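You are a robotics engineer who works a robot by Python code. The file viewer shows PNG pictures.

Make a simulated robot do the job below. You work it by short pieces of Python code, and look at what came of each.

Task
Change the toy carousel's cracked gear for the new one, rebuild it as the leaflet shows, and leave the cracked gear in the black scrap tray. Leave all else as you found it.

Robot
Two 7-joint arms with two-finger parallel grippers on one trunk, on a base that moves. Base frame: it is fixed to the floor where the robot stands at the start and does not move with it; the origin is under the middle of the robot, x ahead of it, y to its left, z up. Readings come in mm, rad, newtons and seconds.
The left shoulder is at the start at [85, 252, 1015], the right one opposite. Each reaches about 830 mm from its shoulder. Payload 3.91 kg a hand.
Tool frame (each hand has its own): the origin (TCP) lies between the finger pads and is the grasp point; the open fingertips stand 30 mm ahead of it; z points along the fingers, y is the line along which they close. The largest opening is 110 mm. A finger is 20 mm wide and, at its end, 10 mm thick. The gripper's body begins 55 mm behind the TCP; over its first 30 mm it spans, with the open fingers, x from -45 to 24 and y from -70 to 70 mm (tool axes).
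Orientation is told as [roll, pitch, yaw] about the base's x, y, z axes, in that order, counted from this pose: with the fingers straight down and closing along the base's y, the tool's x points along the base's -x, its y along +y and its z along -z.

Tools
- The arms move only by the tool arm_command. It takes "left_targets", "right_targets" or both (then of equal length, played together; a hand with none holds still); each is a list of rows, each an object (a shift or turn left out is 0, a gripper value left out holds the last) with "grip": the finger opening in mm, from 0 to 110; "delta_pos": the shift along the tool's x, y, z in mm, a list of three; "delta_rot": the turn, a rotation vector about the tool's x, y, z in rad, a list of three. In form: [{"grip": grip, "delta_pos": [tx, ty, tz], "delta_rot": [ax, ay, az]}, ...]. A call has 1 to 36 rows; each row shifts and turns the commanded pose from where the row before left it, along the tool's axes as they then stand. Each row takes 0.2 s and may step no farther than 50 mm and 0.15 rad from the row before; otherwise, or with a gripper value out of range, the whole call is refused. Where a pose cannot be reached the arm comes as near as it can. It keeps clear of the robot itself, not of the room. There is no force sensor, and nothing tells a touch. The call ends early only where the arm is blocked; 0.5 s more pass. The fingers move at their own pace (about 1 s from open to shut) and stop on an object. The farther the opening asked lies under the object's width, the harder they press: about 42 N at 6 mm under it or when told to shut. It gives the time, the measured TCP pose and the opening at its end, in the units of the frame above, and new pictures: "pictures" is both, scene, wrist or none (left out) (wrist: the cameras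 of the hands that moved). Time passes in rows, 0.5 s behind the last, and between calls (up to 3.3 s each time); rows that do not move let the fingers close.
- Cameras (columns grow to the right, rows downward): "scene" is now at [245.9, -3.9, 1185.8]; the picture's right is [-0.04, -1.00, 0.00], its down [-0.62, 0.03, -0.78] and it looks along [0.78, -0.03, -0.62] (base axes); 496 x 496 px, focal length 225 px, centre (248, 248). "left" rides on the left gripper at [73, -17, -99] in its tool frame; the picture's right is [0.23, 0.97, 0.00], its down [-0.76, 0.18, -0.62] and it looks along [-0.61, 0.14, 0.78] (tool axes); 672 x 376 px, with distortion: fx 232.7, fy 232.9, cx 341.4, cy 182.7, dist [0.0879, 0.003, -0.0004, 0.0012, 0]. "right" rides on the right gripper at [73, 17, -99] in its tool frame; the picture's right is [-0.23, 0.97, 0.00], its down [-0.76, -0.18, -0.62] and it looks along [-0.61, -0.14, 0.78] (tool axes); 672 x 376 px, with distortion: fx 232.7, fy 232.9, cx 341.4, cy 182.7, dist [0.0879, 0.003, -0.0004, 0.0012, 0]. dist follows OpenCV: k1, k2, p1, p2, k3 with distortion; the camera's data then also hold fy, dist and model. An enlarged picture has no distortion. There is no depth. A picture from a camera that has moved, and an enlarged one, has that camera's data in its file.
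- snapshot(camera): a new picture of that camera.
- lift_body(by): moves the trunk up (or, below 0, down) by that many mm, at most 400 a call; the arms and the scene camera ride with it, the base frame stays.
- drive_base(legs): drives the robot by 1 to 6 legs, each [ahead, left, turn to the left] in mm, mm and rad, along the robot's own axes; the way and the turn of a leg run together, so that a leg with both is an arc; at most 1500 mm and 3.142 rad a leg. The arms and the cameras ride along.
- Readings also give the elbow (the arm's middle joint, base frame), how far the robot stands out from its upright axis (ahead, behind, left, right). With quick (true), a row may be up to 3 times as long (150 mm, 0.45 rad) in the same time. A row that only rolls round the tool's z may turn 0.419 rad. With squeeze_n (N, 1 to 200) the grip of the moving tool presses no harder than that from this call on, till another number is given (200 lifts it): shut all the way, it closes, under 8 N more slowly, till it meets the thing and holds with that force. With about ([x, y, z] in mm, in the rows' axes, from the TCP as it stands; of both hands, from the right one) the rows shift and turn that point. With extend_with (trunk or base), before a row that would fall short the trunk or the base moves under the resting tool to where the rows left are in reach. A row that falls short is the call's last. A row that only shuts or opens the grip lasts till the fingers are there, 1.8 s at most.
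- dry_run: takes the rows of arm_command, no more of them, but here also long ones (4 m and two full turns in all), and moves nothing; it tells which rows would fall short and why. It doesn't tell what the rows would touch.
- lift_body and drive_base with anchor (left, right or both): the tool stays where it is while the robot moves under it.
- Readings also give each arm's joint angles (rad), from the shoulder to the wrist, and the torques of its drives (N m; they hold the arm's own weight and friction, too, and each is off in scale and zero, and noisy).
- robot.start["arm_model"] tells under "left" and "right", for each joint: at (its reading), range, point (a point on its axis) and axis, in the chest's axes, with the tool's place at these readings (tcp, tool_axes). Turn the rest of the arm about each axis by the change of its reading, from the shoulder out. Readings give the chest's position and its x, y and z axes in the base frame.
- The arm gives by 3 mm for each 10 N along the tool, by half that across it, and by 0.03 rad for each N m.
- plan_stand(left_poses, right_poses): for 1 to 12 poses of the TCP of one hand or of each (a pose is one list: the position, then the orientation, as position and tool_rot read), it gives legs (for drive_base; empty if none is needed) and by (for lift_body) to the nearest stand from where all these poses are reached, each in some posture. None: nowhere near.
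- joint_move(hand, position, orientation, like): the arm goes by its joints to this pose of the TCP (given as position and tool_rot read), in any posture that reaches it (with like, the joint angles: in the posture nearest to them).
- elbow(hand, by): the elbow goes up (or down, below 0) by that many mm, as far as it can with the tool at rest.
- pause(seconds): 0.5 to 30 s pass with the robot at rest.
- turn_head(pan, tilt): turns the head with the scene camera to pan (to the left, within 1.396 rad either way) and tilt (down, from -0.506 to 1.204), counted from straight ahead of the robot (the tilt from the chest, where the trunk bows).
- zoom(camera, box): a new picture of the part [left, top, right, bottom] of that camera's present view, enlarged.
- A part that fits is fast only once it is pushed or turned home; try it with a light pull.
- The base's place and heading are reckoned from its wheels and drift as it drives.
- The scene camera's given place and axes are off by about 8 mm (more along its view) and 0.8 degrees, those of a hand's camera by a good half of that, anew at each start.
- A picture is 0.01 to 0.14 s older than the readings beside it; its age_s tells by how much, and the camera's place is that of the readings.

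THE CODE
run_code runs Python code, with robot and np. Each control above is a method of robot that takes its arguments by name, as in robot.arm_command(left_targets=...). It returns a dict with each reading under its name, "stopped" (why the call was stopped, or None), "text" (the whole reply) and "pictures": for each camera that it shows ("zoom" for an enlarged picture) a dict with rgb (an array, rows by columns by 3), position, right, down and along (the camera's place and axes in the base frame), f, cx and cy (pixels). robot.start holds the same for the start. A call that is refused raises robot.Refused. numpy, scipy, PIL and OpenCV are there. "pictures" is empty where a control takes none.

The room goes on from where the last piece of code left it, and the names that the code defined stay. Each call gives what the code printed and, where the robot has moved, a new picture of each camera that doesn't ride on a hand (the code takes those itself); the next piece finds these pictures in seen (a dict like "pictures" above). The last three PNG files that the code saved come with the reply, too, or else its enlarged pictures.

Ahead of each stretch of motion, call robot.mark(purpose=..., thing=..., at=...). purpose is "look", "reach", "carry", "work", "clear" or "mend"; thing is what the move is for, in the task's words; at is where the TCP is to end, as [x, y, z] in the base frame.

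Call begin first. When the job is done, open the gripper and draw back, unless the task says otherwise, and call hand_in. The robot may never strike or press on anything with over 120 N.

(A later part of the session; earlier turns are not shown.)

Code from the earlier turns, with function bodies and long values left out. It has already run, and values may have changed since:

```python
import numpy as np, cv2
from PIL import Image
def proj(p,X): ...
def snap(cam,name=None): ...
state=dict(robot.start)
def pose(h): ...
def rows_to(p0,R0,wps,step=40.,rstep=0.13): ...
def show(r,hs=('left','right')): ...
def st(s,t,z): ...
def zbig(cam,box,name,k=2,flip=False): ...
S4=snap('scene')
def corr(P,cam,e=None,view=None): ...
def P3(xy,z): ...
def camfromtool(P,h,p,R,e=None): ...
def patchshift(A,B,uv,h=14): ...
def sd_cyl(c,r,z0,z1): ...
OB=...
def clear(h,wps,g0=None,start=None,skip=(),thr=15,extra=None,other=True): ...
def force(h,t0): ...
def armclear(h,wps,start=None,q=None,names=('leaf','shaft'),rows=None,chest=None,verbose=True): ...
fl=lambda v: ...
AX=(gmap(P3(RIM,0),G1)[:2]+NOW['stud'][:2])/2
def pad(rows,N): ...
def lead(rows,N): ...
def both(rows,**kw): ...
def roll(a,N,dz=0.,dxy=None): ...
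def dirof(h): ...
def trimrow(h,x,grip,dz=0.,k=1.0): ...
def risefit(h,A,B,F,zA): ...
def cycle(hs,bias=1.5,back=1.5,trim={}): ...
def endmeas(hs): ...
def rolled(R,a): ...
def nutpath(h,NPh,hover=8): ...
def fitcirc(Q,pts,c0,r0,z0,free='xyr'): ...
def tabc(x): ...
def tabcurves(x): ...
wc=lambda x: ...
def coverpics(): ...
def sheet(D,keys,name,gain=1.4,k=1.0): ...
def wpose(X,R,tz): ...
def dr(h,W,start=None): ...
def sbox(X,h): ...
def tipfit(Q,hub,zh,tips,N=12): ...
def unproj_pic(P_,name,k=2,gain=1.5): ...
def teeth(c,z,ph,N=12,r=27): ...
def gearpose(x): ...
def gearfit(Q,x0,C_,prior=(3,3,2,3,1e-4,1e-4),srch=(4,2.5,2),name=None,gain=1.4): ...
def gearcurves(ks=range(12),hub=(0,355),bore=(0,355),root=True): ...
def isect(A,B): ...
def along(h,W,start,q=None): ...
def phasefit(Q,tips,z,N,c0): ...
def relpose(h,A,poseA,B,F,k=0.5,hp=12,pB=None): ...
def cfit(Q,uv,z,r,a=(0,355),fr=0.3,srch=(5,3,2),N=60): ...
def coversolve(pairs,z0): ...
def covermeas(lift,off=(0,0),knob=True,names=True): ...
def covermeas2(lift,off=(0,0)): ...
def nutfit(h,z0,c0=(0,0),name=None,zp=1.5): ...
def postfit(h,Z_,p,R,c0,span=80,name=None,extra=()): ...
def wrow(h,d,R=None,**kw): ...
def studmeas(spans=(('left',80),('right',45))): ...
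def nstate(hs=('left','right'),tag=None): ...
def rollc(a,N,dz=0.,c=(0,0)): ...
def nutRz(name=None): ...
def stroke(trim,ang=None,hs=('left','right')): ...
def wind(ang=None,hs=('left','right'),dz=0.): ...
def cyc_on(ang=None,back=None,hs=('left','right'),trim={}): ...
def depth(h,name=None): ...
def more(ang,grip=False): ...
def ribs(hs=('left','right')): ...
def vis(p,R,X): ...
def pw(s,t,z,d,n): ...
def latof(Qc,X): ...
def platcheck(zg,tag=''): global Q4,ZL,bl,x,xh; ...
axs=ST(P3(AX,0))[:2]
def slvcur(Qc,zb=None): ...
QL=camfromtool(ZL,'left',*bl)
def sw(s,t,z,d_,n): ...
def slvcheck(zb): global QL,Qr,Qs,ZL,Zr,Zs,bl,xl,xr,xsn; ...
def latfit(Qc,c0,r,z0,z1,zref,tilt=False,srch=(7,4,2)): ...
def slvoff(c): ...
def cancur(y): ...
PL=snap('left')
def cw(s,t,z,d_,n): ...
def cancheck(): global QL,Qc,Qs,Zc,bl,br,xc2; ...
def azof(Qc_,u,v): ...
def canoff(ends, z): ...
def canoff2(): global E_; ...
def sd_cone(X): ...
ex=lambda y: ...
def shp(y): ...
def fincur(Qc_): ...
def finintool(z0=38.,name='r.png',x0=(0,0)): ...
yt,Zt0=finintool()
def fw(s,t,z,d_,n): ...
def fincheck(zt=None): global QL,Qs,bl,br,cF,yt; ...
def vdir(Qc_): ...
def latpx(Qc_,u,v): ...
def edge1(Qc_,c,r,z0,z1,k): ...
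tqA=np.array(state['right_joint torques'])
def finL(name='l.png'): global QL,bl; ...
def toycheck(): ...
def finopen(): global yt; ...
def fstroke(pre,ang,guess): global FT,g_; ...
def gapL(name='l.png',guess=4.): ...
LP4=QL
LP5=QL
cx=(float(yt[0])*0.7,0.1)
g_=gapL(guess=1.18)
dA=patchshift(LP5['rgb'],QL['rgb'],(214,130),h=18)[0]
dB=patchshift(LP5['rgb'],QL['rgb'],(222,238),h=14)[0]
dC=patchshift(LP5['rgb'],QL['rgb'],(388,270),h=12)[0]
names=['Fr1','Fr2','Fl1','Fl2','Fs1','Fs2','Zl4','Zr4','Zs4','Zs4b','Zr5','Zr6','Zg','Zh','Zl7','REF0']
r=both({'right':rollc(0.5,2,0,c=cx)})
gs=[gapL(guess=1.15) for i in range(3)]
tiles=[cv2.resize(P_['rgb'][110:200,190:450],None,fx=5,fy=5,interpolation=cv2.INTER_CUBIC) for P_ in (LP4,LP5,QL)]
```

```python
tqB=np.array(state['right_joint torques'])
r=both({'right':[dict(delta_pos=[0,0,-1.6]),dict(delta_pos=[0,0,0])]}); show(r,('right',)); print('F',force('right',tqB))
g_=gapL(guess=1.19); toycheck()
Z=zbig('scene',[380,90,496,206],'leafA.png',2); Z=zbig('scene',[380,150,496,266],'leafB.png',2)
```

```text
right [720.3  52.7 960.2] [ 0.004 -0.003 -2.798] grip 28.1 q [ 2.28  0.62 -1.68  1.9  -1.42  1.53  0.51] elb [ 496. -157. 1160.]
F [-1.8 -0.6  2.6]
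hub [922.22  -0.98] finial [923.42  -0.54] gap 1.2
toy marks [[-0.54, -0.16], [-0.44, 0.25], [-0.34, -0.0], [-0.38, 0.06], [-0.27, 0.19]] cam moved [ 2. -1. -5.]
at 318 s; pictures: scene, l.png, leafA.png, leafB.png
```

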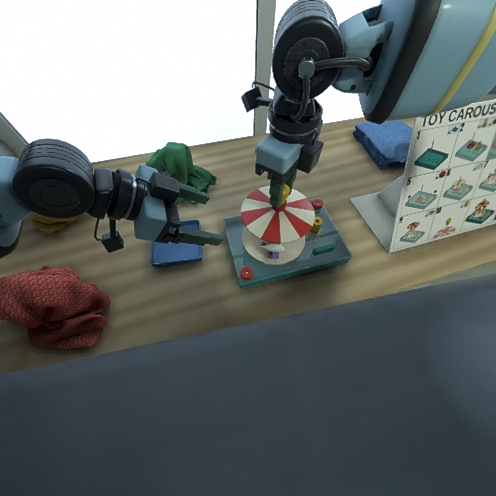

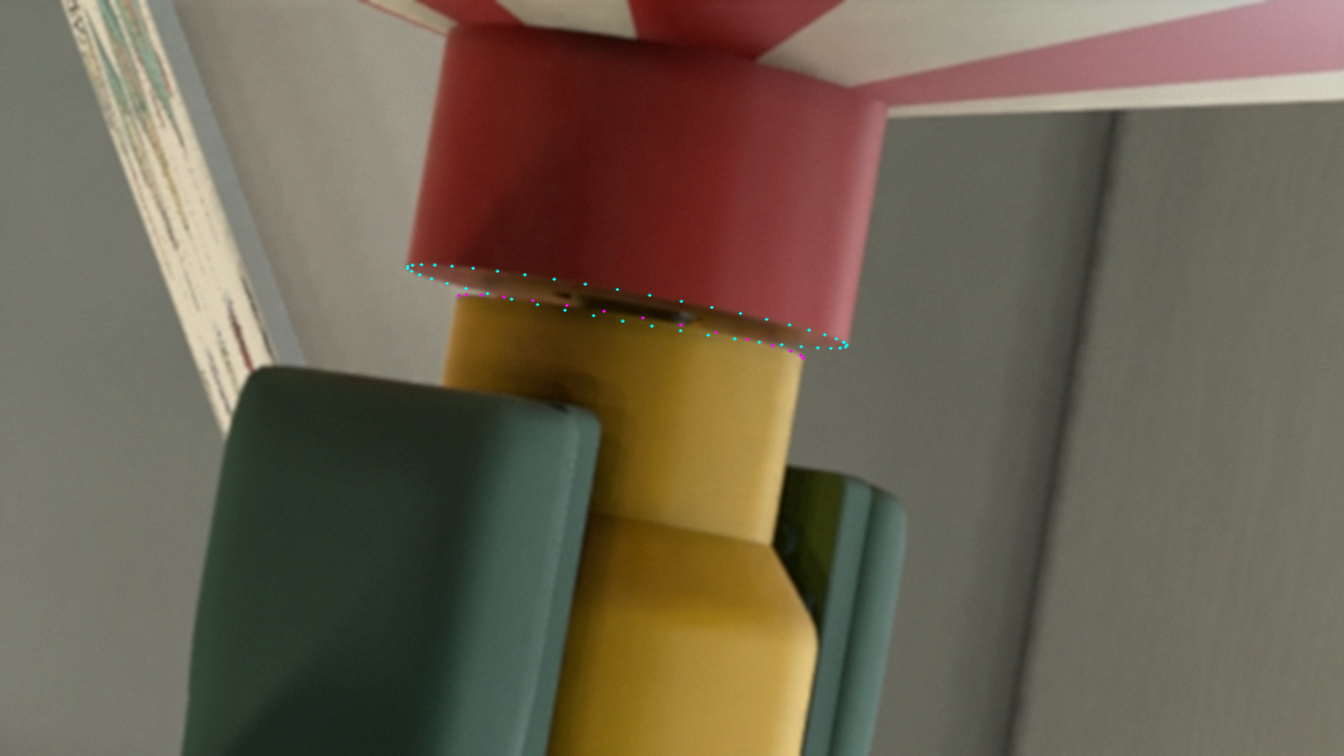

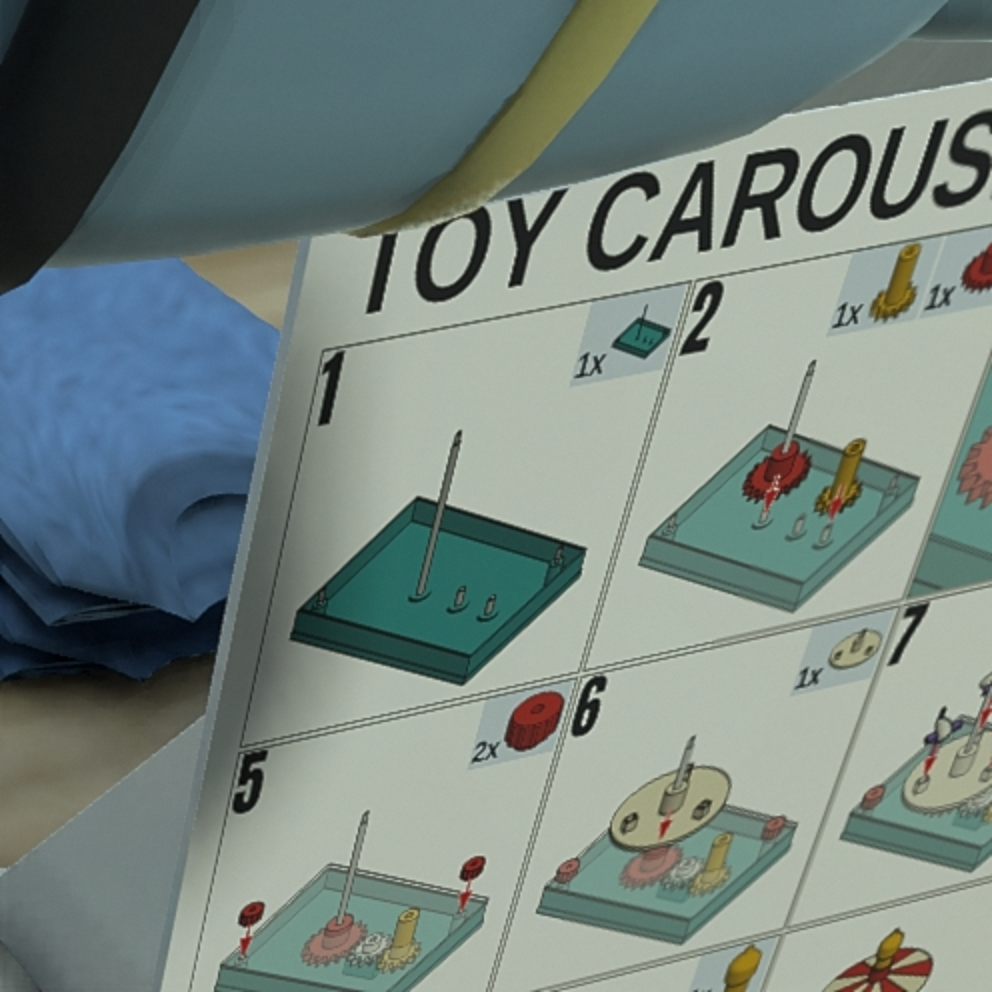

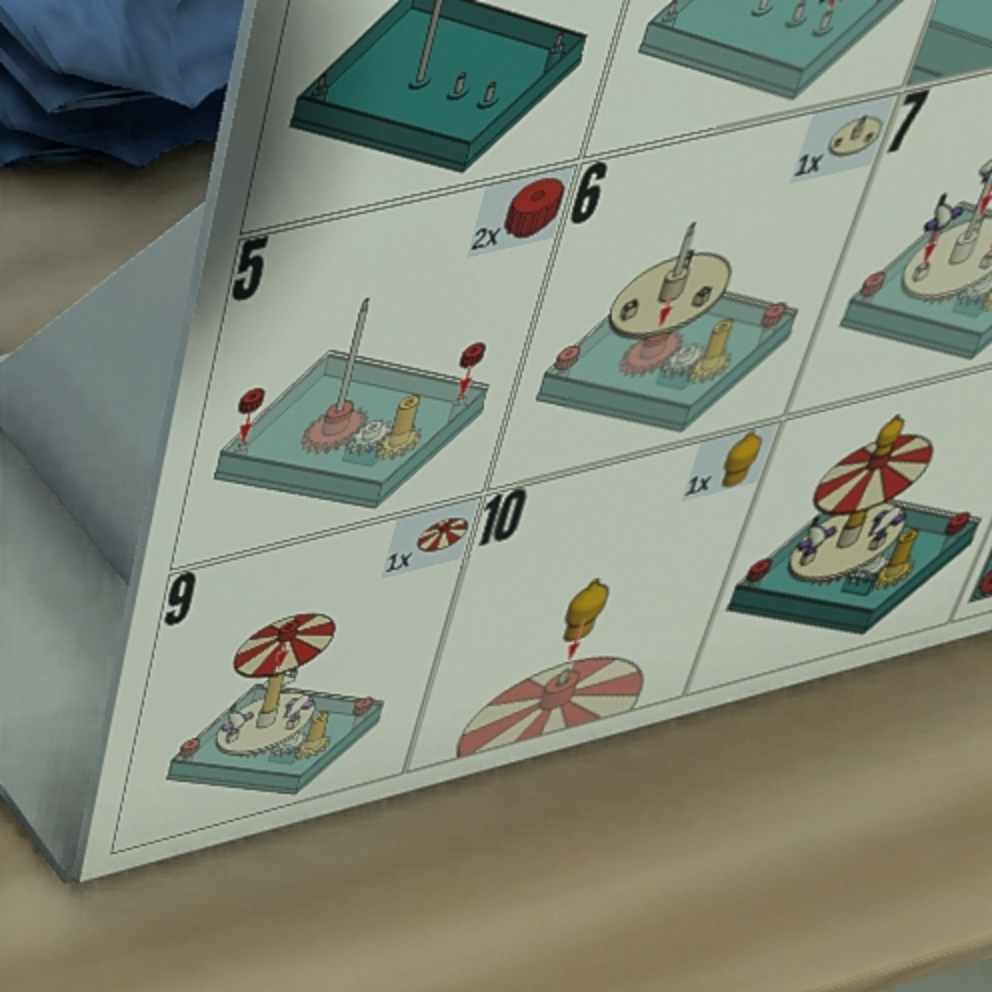

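```python
OB['finial']=sd_cyl(axs,14.9,923,966.5)
pr,Rr=pose('right'); pl,Rl=pose('left')
WE=[dict(p=pr,R=Rr,grip=46,n=1),dict(p=pr+[0,0,22],n=1),dict(p=pr+[0,0,56],n=1),dict(p=st(720,245,1035),grip=80,n=2),dict(p=st(790,205,1035),n=3)]
WLE=[dict(p=pl,R=Rl,n=3),dict(p=pl-Rl[:,2]*60,n=4)]
clear('right',WE,g0=46,thr=25); armclear('right',WE,names=('leaf','shaft','canopyP','finial'))
rr,_,_=rows_to(pr,Rr,WE); rr[0]=dict(grip=46.); rl,_,_=rows_to(pl,Rl,WLE); rl[:3]=[dict(delta_pos=[0,0,0])]*3
t=robot.dry_run(left_targets=pad(rl,len(rr)),right_targets=rr)['text']; print(t); assert t.startswith('every row')
robot.mark(purpose='clear',thing='finial',at=fl(WE[-1]['p']))
r=both({'right':rr[:1]},squeeze_n=200); 
r=both({'right':rr[1:],'left':rl[1:]}); show(r)
toycheck(); Q=corr(snap('scene'),'scene'); Zfin=zbig('scene',sbox(P3(AX,840),75),'final.png',2)
unproj_pic(snap('left'),'l.png',gain=1.1); unproj_pic(snap('right'),'r.png',gain=1.1)
```

```text
8 rows; close: {('finger', 'finial'): (7.8, 1), ('finger', 'canhubP'): (11.4, 0), ('finger', 'shaft'): (18.7, 0)}
arm clear {'leaf': (155, 7), 'shaft': (163, 0), 'canopyP': (192, 0), 'finial': (128, 0), 'left': (222, 0)} min joint margins [0.6  0.91 0.89 0.62 1.44 0.31 2.49] end q [ 2.34  0.51 -1.64  1.28 -1.38  1.69  0.02] elb [ 536.   36. 1183.]
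every row is in reach
left [776.3 245.1 977.2] [ 0.003 -0.876 -1.859] grip 89.7 q [ 1.97  0.87 -1.49  2.13  1.73 -0.75 -0.28] elb [ 815.  690. 1088.]
right [ 811.   -53.4 1037.3] [ 0.002 -0.002 -2.808] grip 80.3 q [ 2.32  0.52 -1.62  1.3  -1.39  1.7   0.04] elb [ 516. -134. 1184.]
toy marks [[-0.37, -0.13], [-0.03, -0.35], [0.15, -0.84], [0.03, -0.06], [-0.21, 0.46]] cam moved [ 0.3 -0.1 -1.2]
at 321 s; pictures: scene, final.png, l.png, r.png
```

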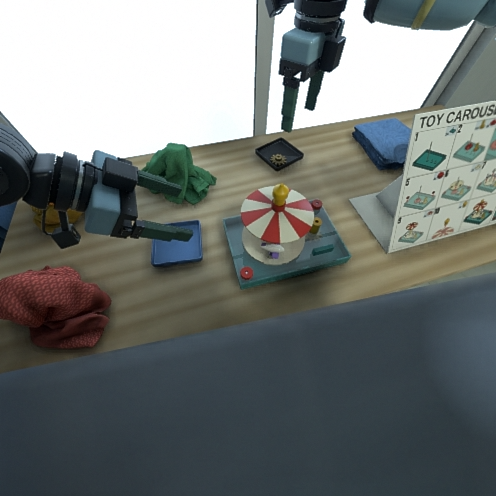

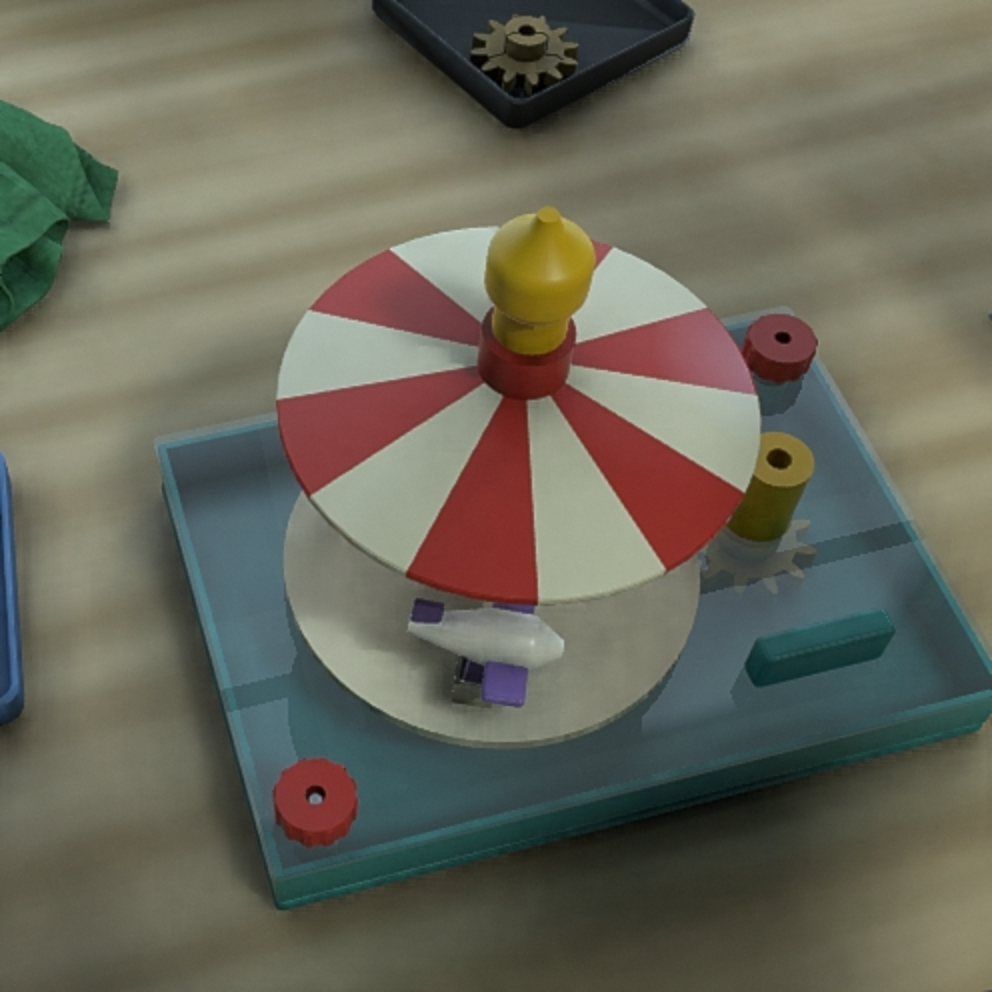

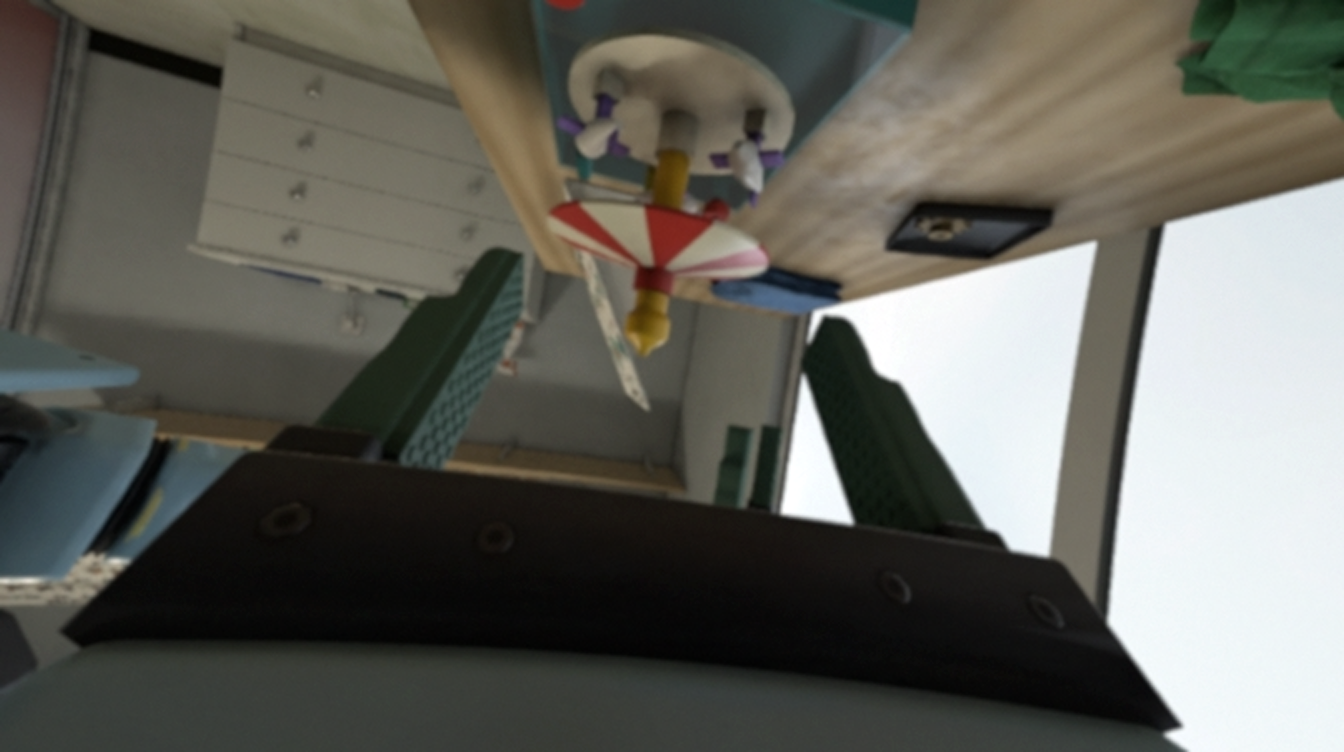

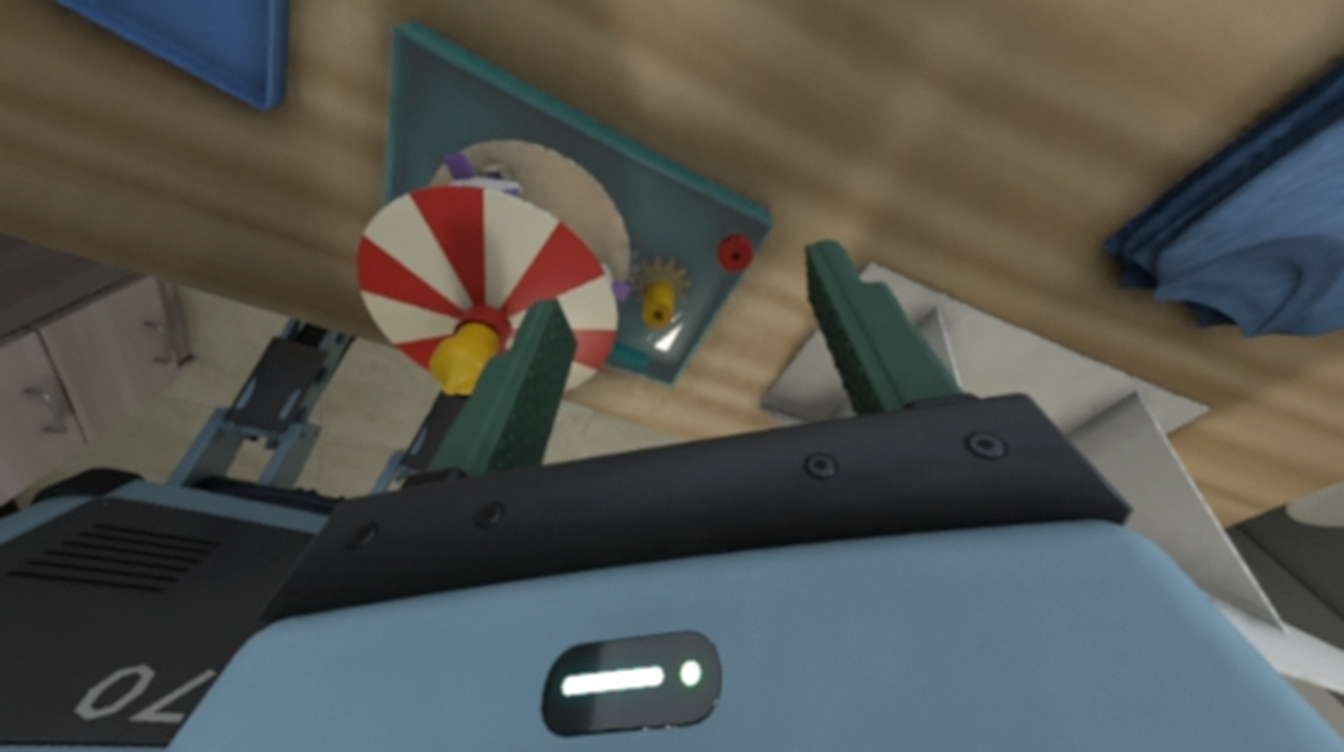

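```python
Qf=camfromtool(PL,'left',*pose('left')); uv=proj(Qf,P3(AX,835)); A_=robot.zoom(camera='left',box=[int(uv[0]-75),max(0,int(uv[1]-50)),int(uv[0]+75),max(0,int(uv[1]-50))+90])['pictures']['zoom']
Image.fromarray(np.clip(cv2.resize(A_['rgb'],None,fx=2,fy=2,interpolation=cv2.INTER_CUBIC)*1.5,0,255).astype(np.uint8)).save('planes.png')
names=['S0','S1','S2','S3','S4','Z1','Zc2','Za','Zc','C0','Sc','Zb']
tiles=[]
for k in names:
    im=globals()[k]['rgb']; s_=400/im.shape[1]; t_=cv2.resize(im,None,fx=s_,fy=s_,interpolation=cv2.INTER_AREA)[:400]; t_=np.pad(t_,((0,400-t_.shape[0]),(0,400-t_.shape[1]),(0,0))).copy(); cv2.putText(t_,k+' f%d'%globals()[k]['f'],(5,395),0,0.6,(0,255,255),2); tiles.append(t_)
Image.fromarray(np.vstack([np.hstack(tiles[i:i+4]) for i in range(0,12,4)])).save('pp.png')
# warp the early scene picture onto the present one through the desk plane
Sn=corr(snap('scene'),'scene'); So=corr(S4,'scene'); P4=[st(s,t,760) for s,t in((520,0),(520,700),(1000,700),(1000,0))]
Hm=cv2.getPerspectiveTransform((proj(So,P4)-.5).astype(np.float32),(proj(Sn,P4)-.5).astype(np.float32))
W_=cv2.warpPerspective(So['rgb'],Hm,(496,496),flags=cv2.INTER_CUBIC)
Image.fromarray(cv2.resize(np.vstack([W_[90:380],Sn['rgb'][90:380]]),None,fx=2.2,fy=2.2,interpolation=cv2.INTER_CUBIC)).save('cmp.png')
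```

```text
at 321 s; pictures: planes.png, pp.png, cmp.png
```

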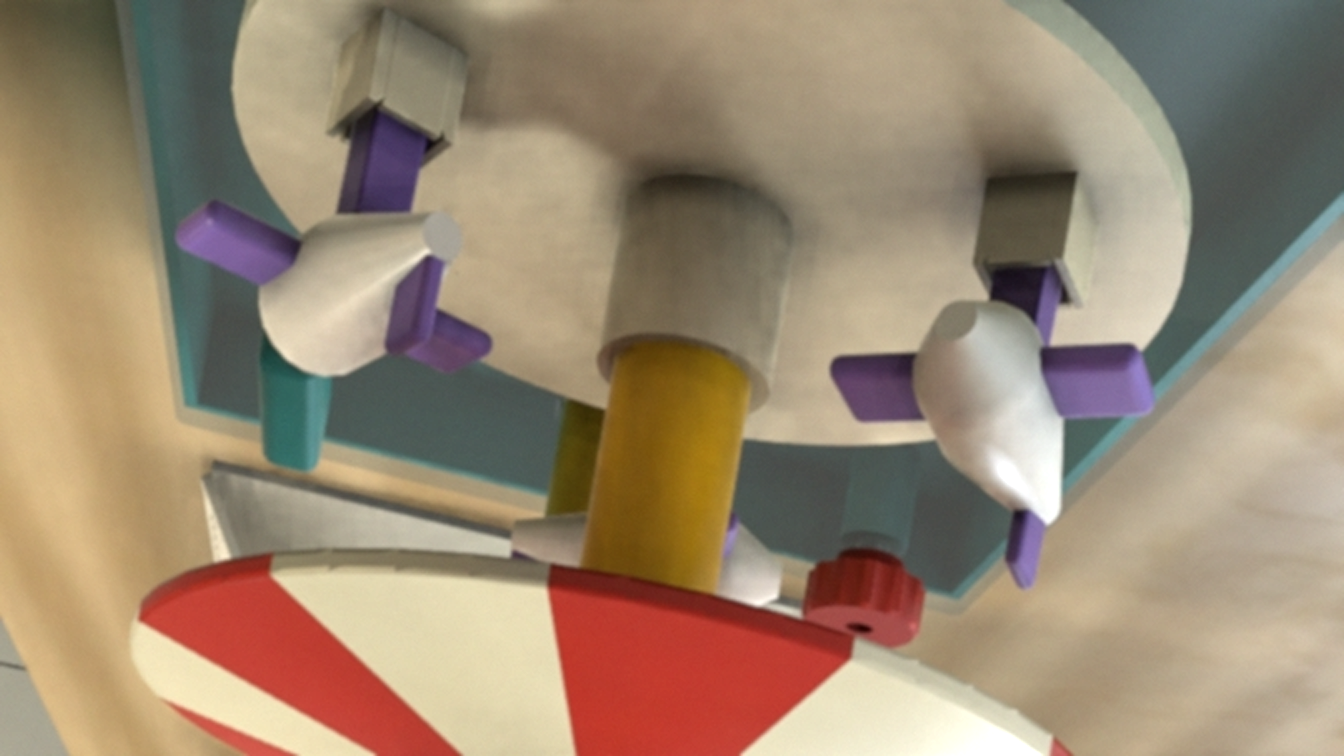

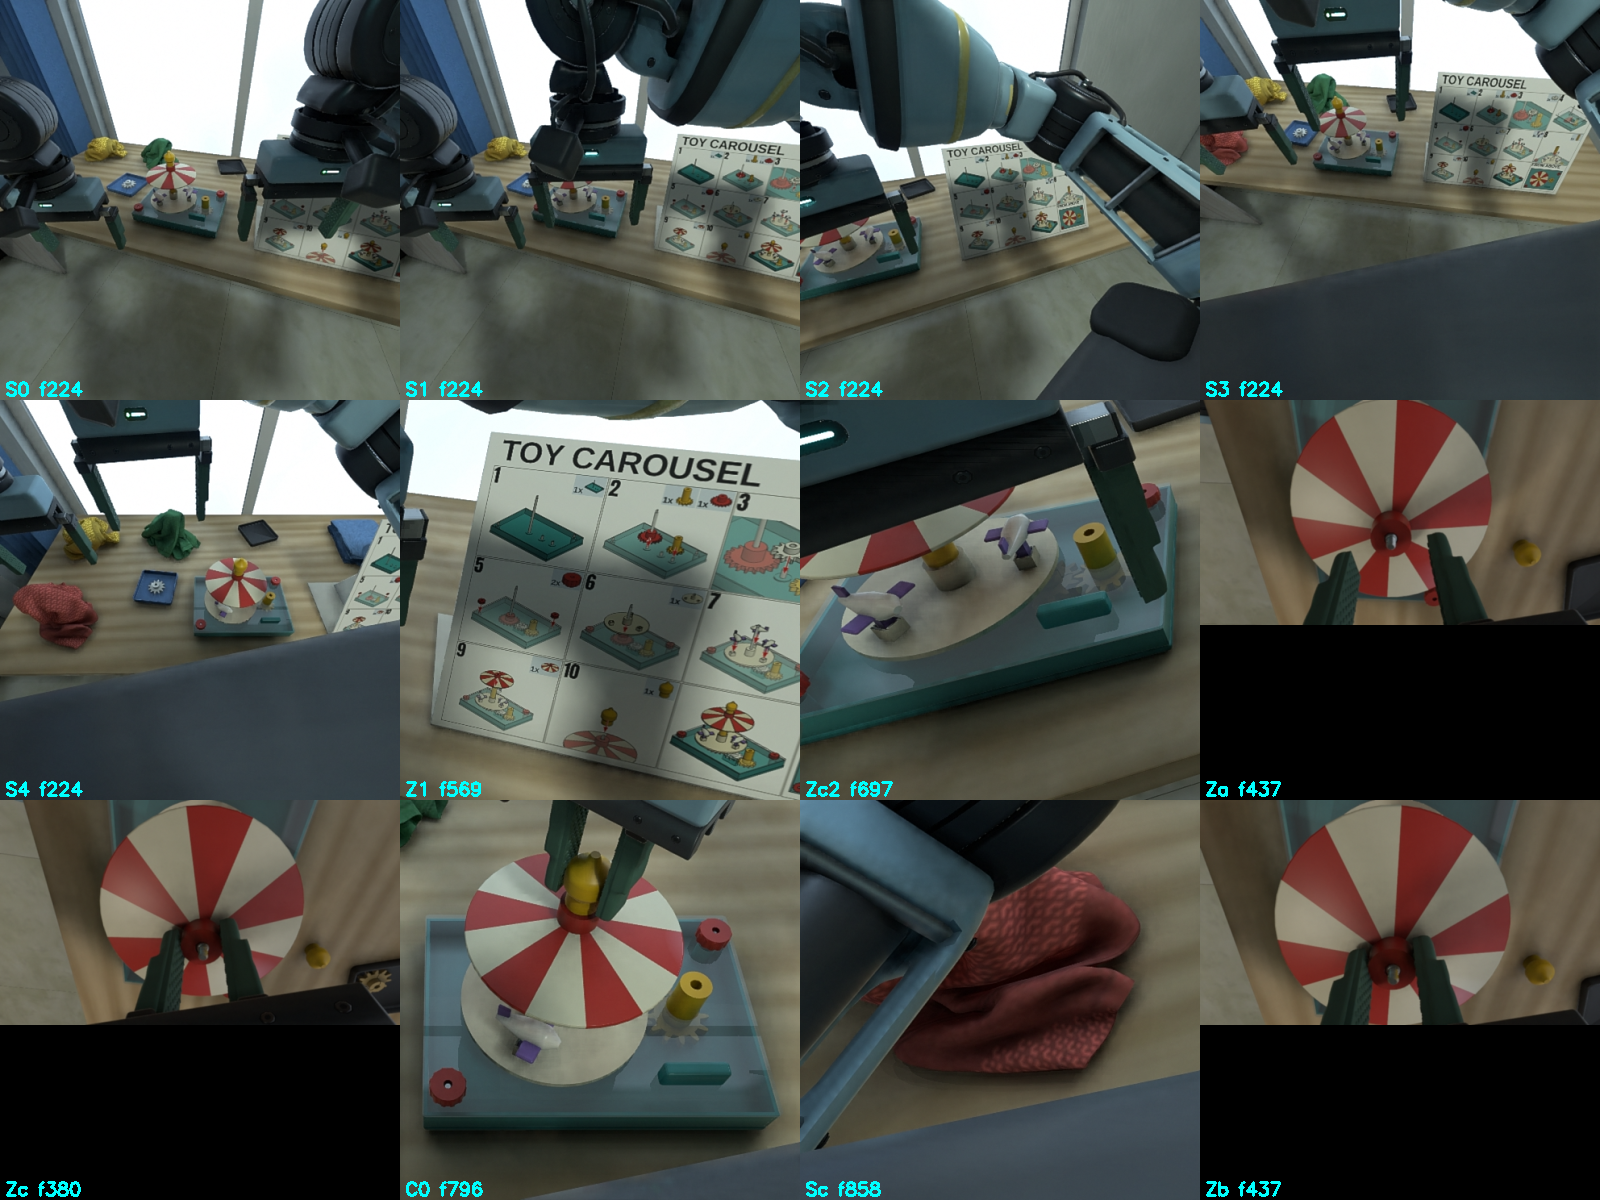

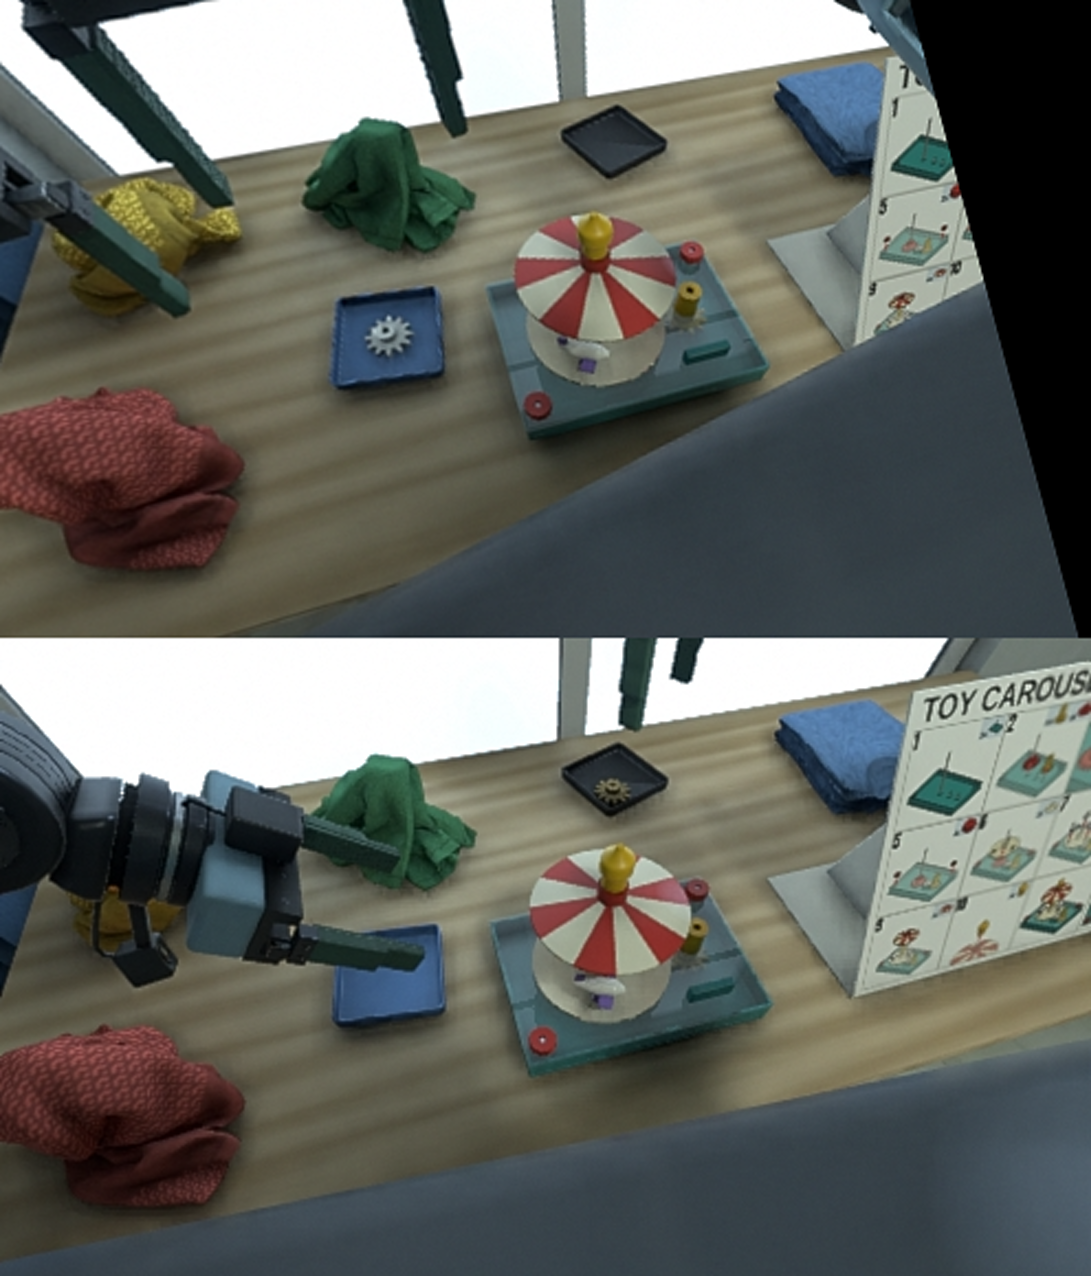

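Request:
hand_in()

```text
Handed in.
```

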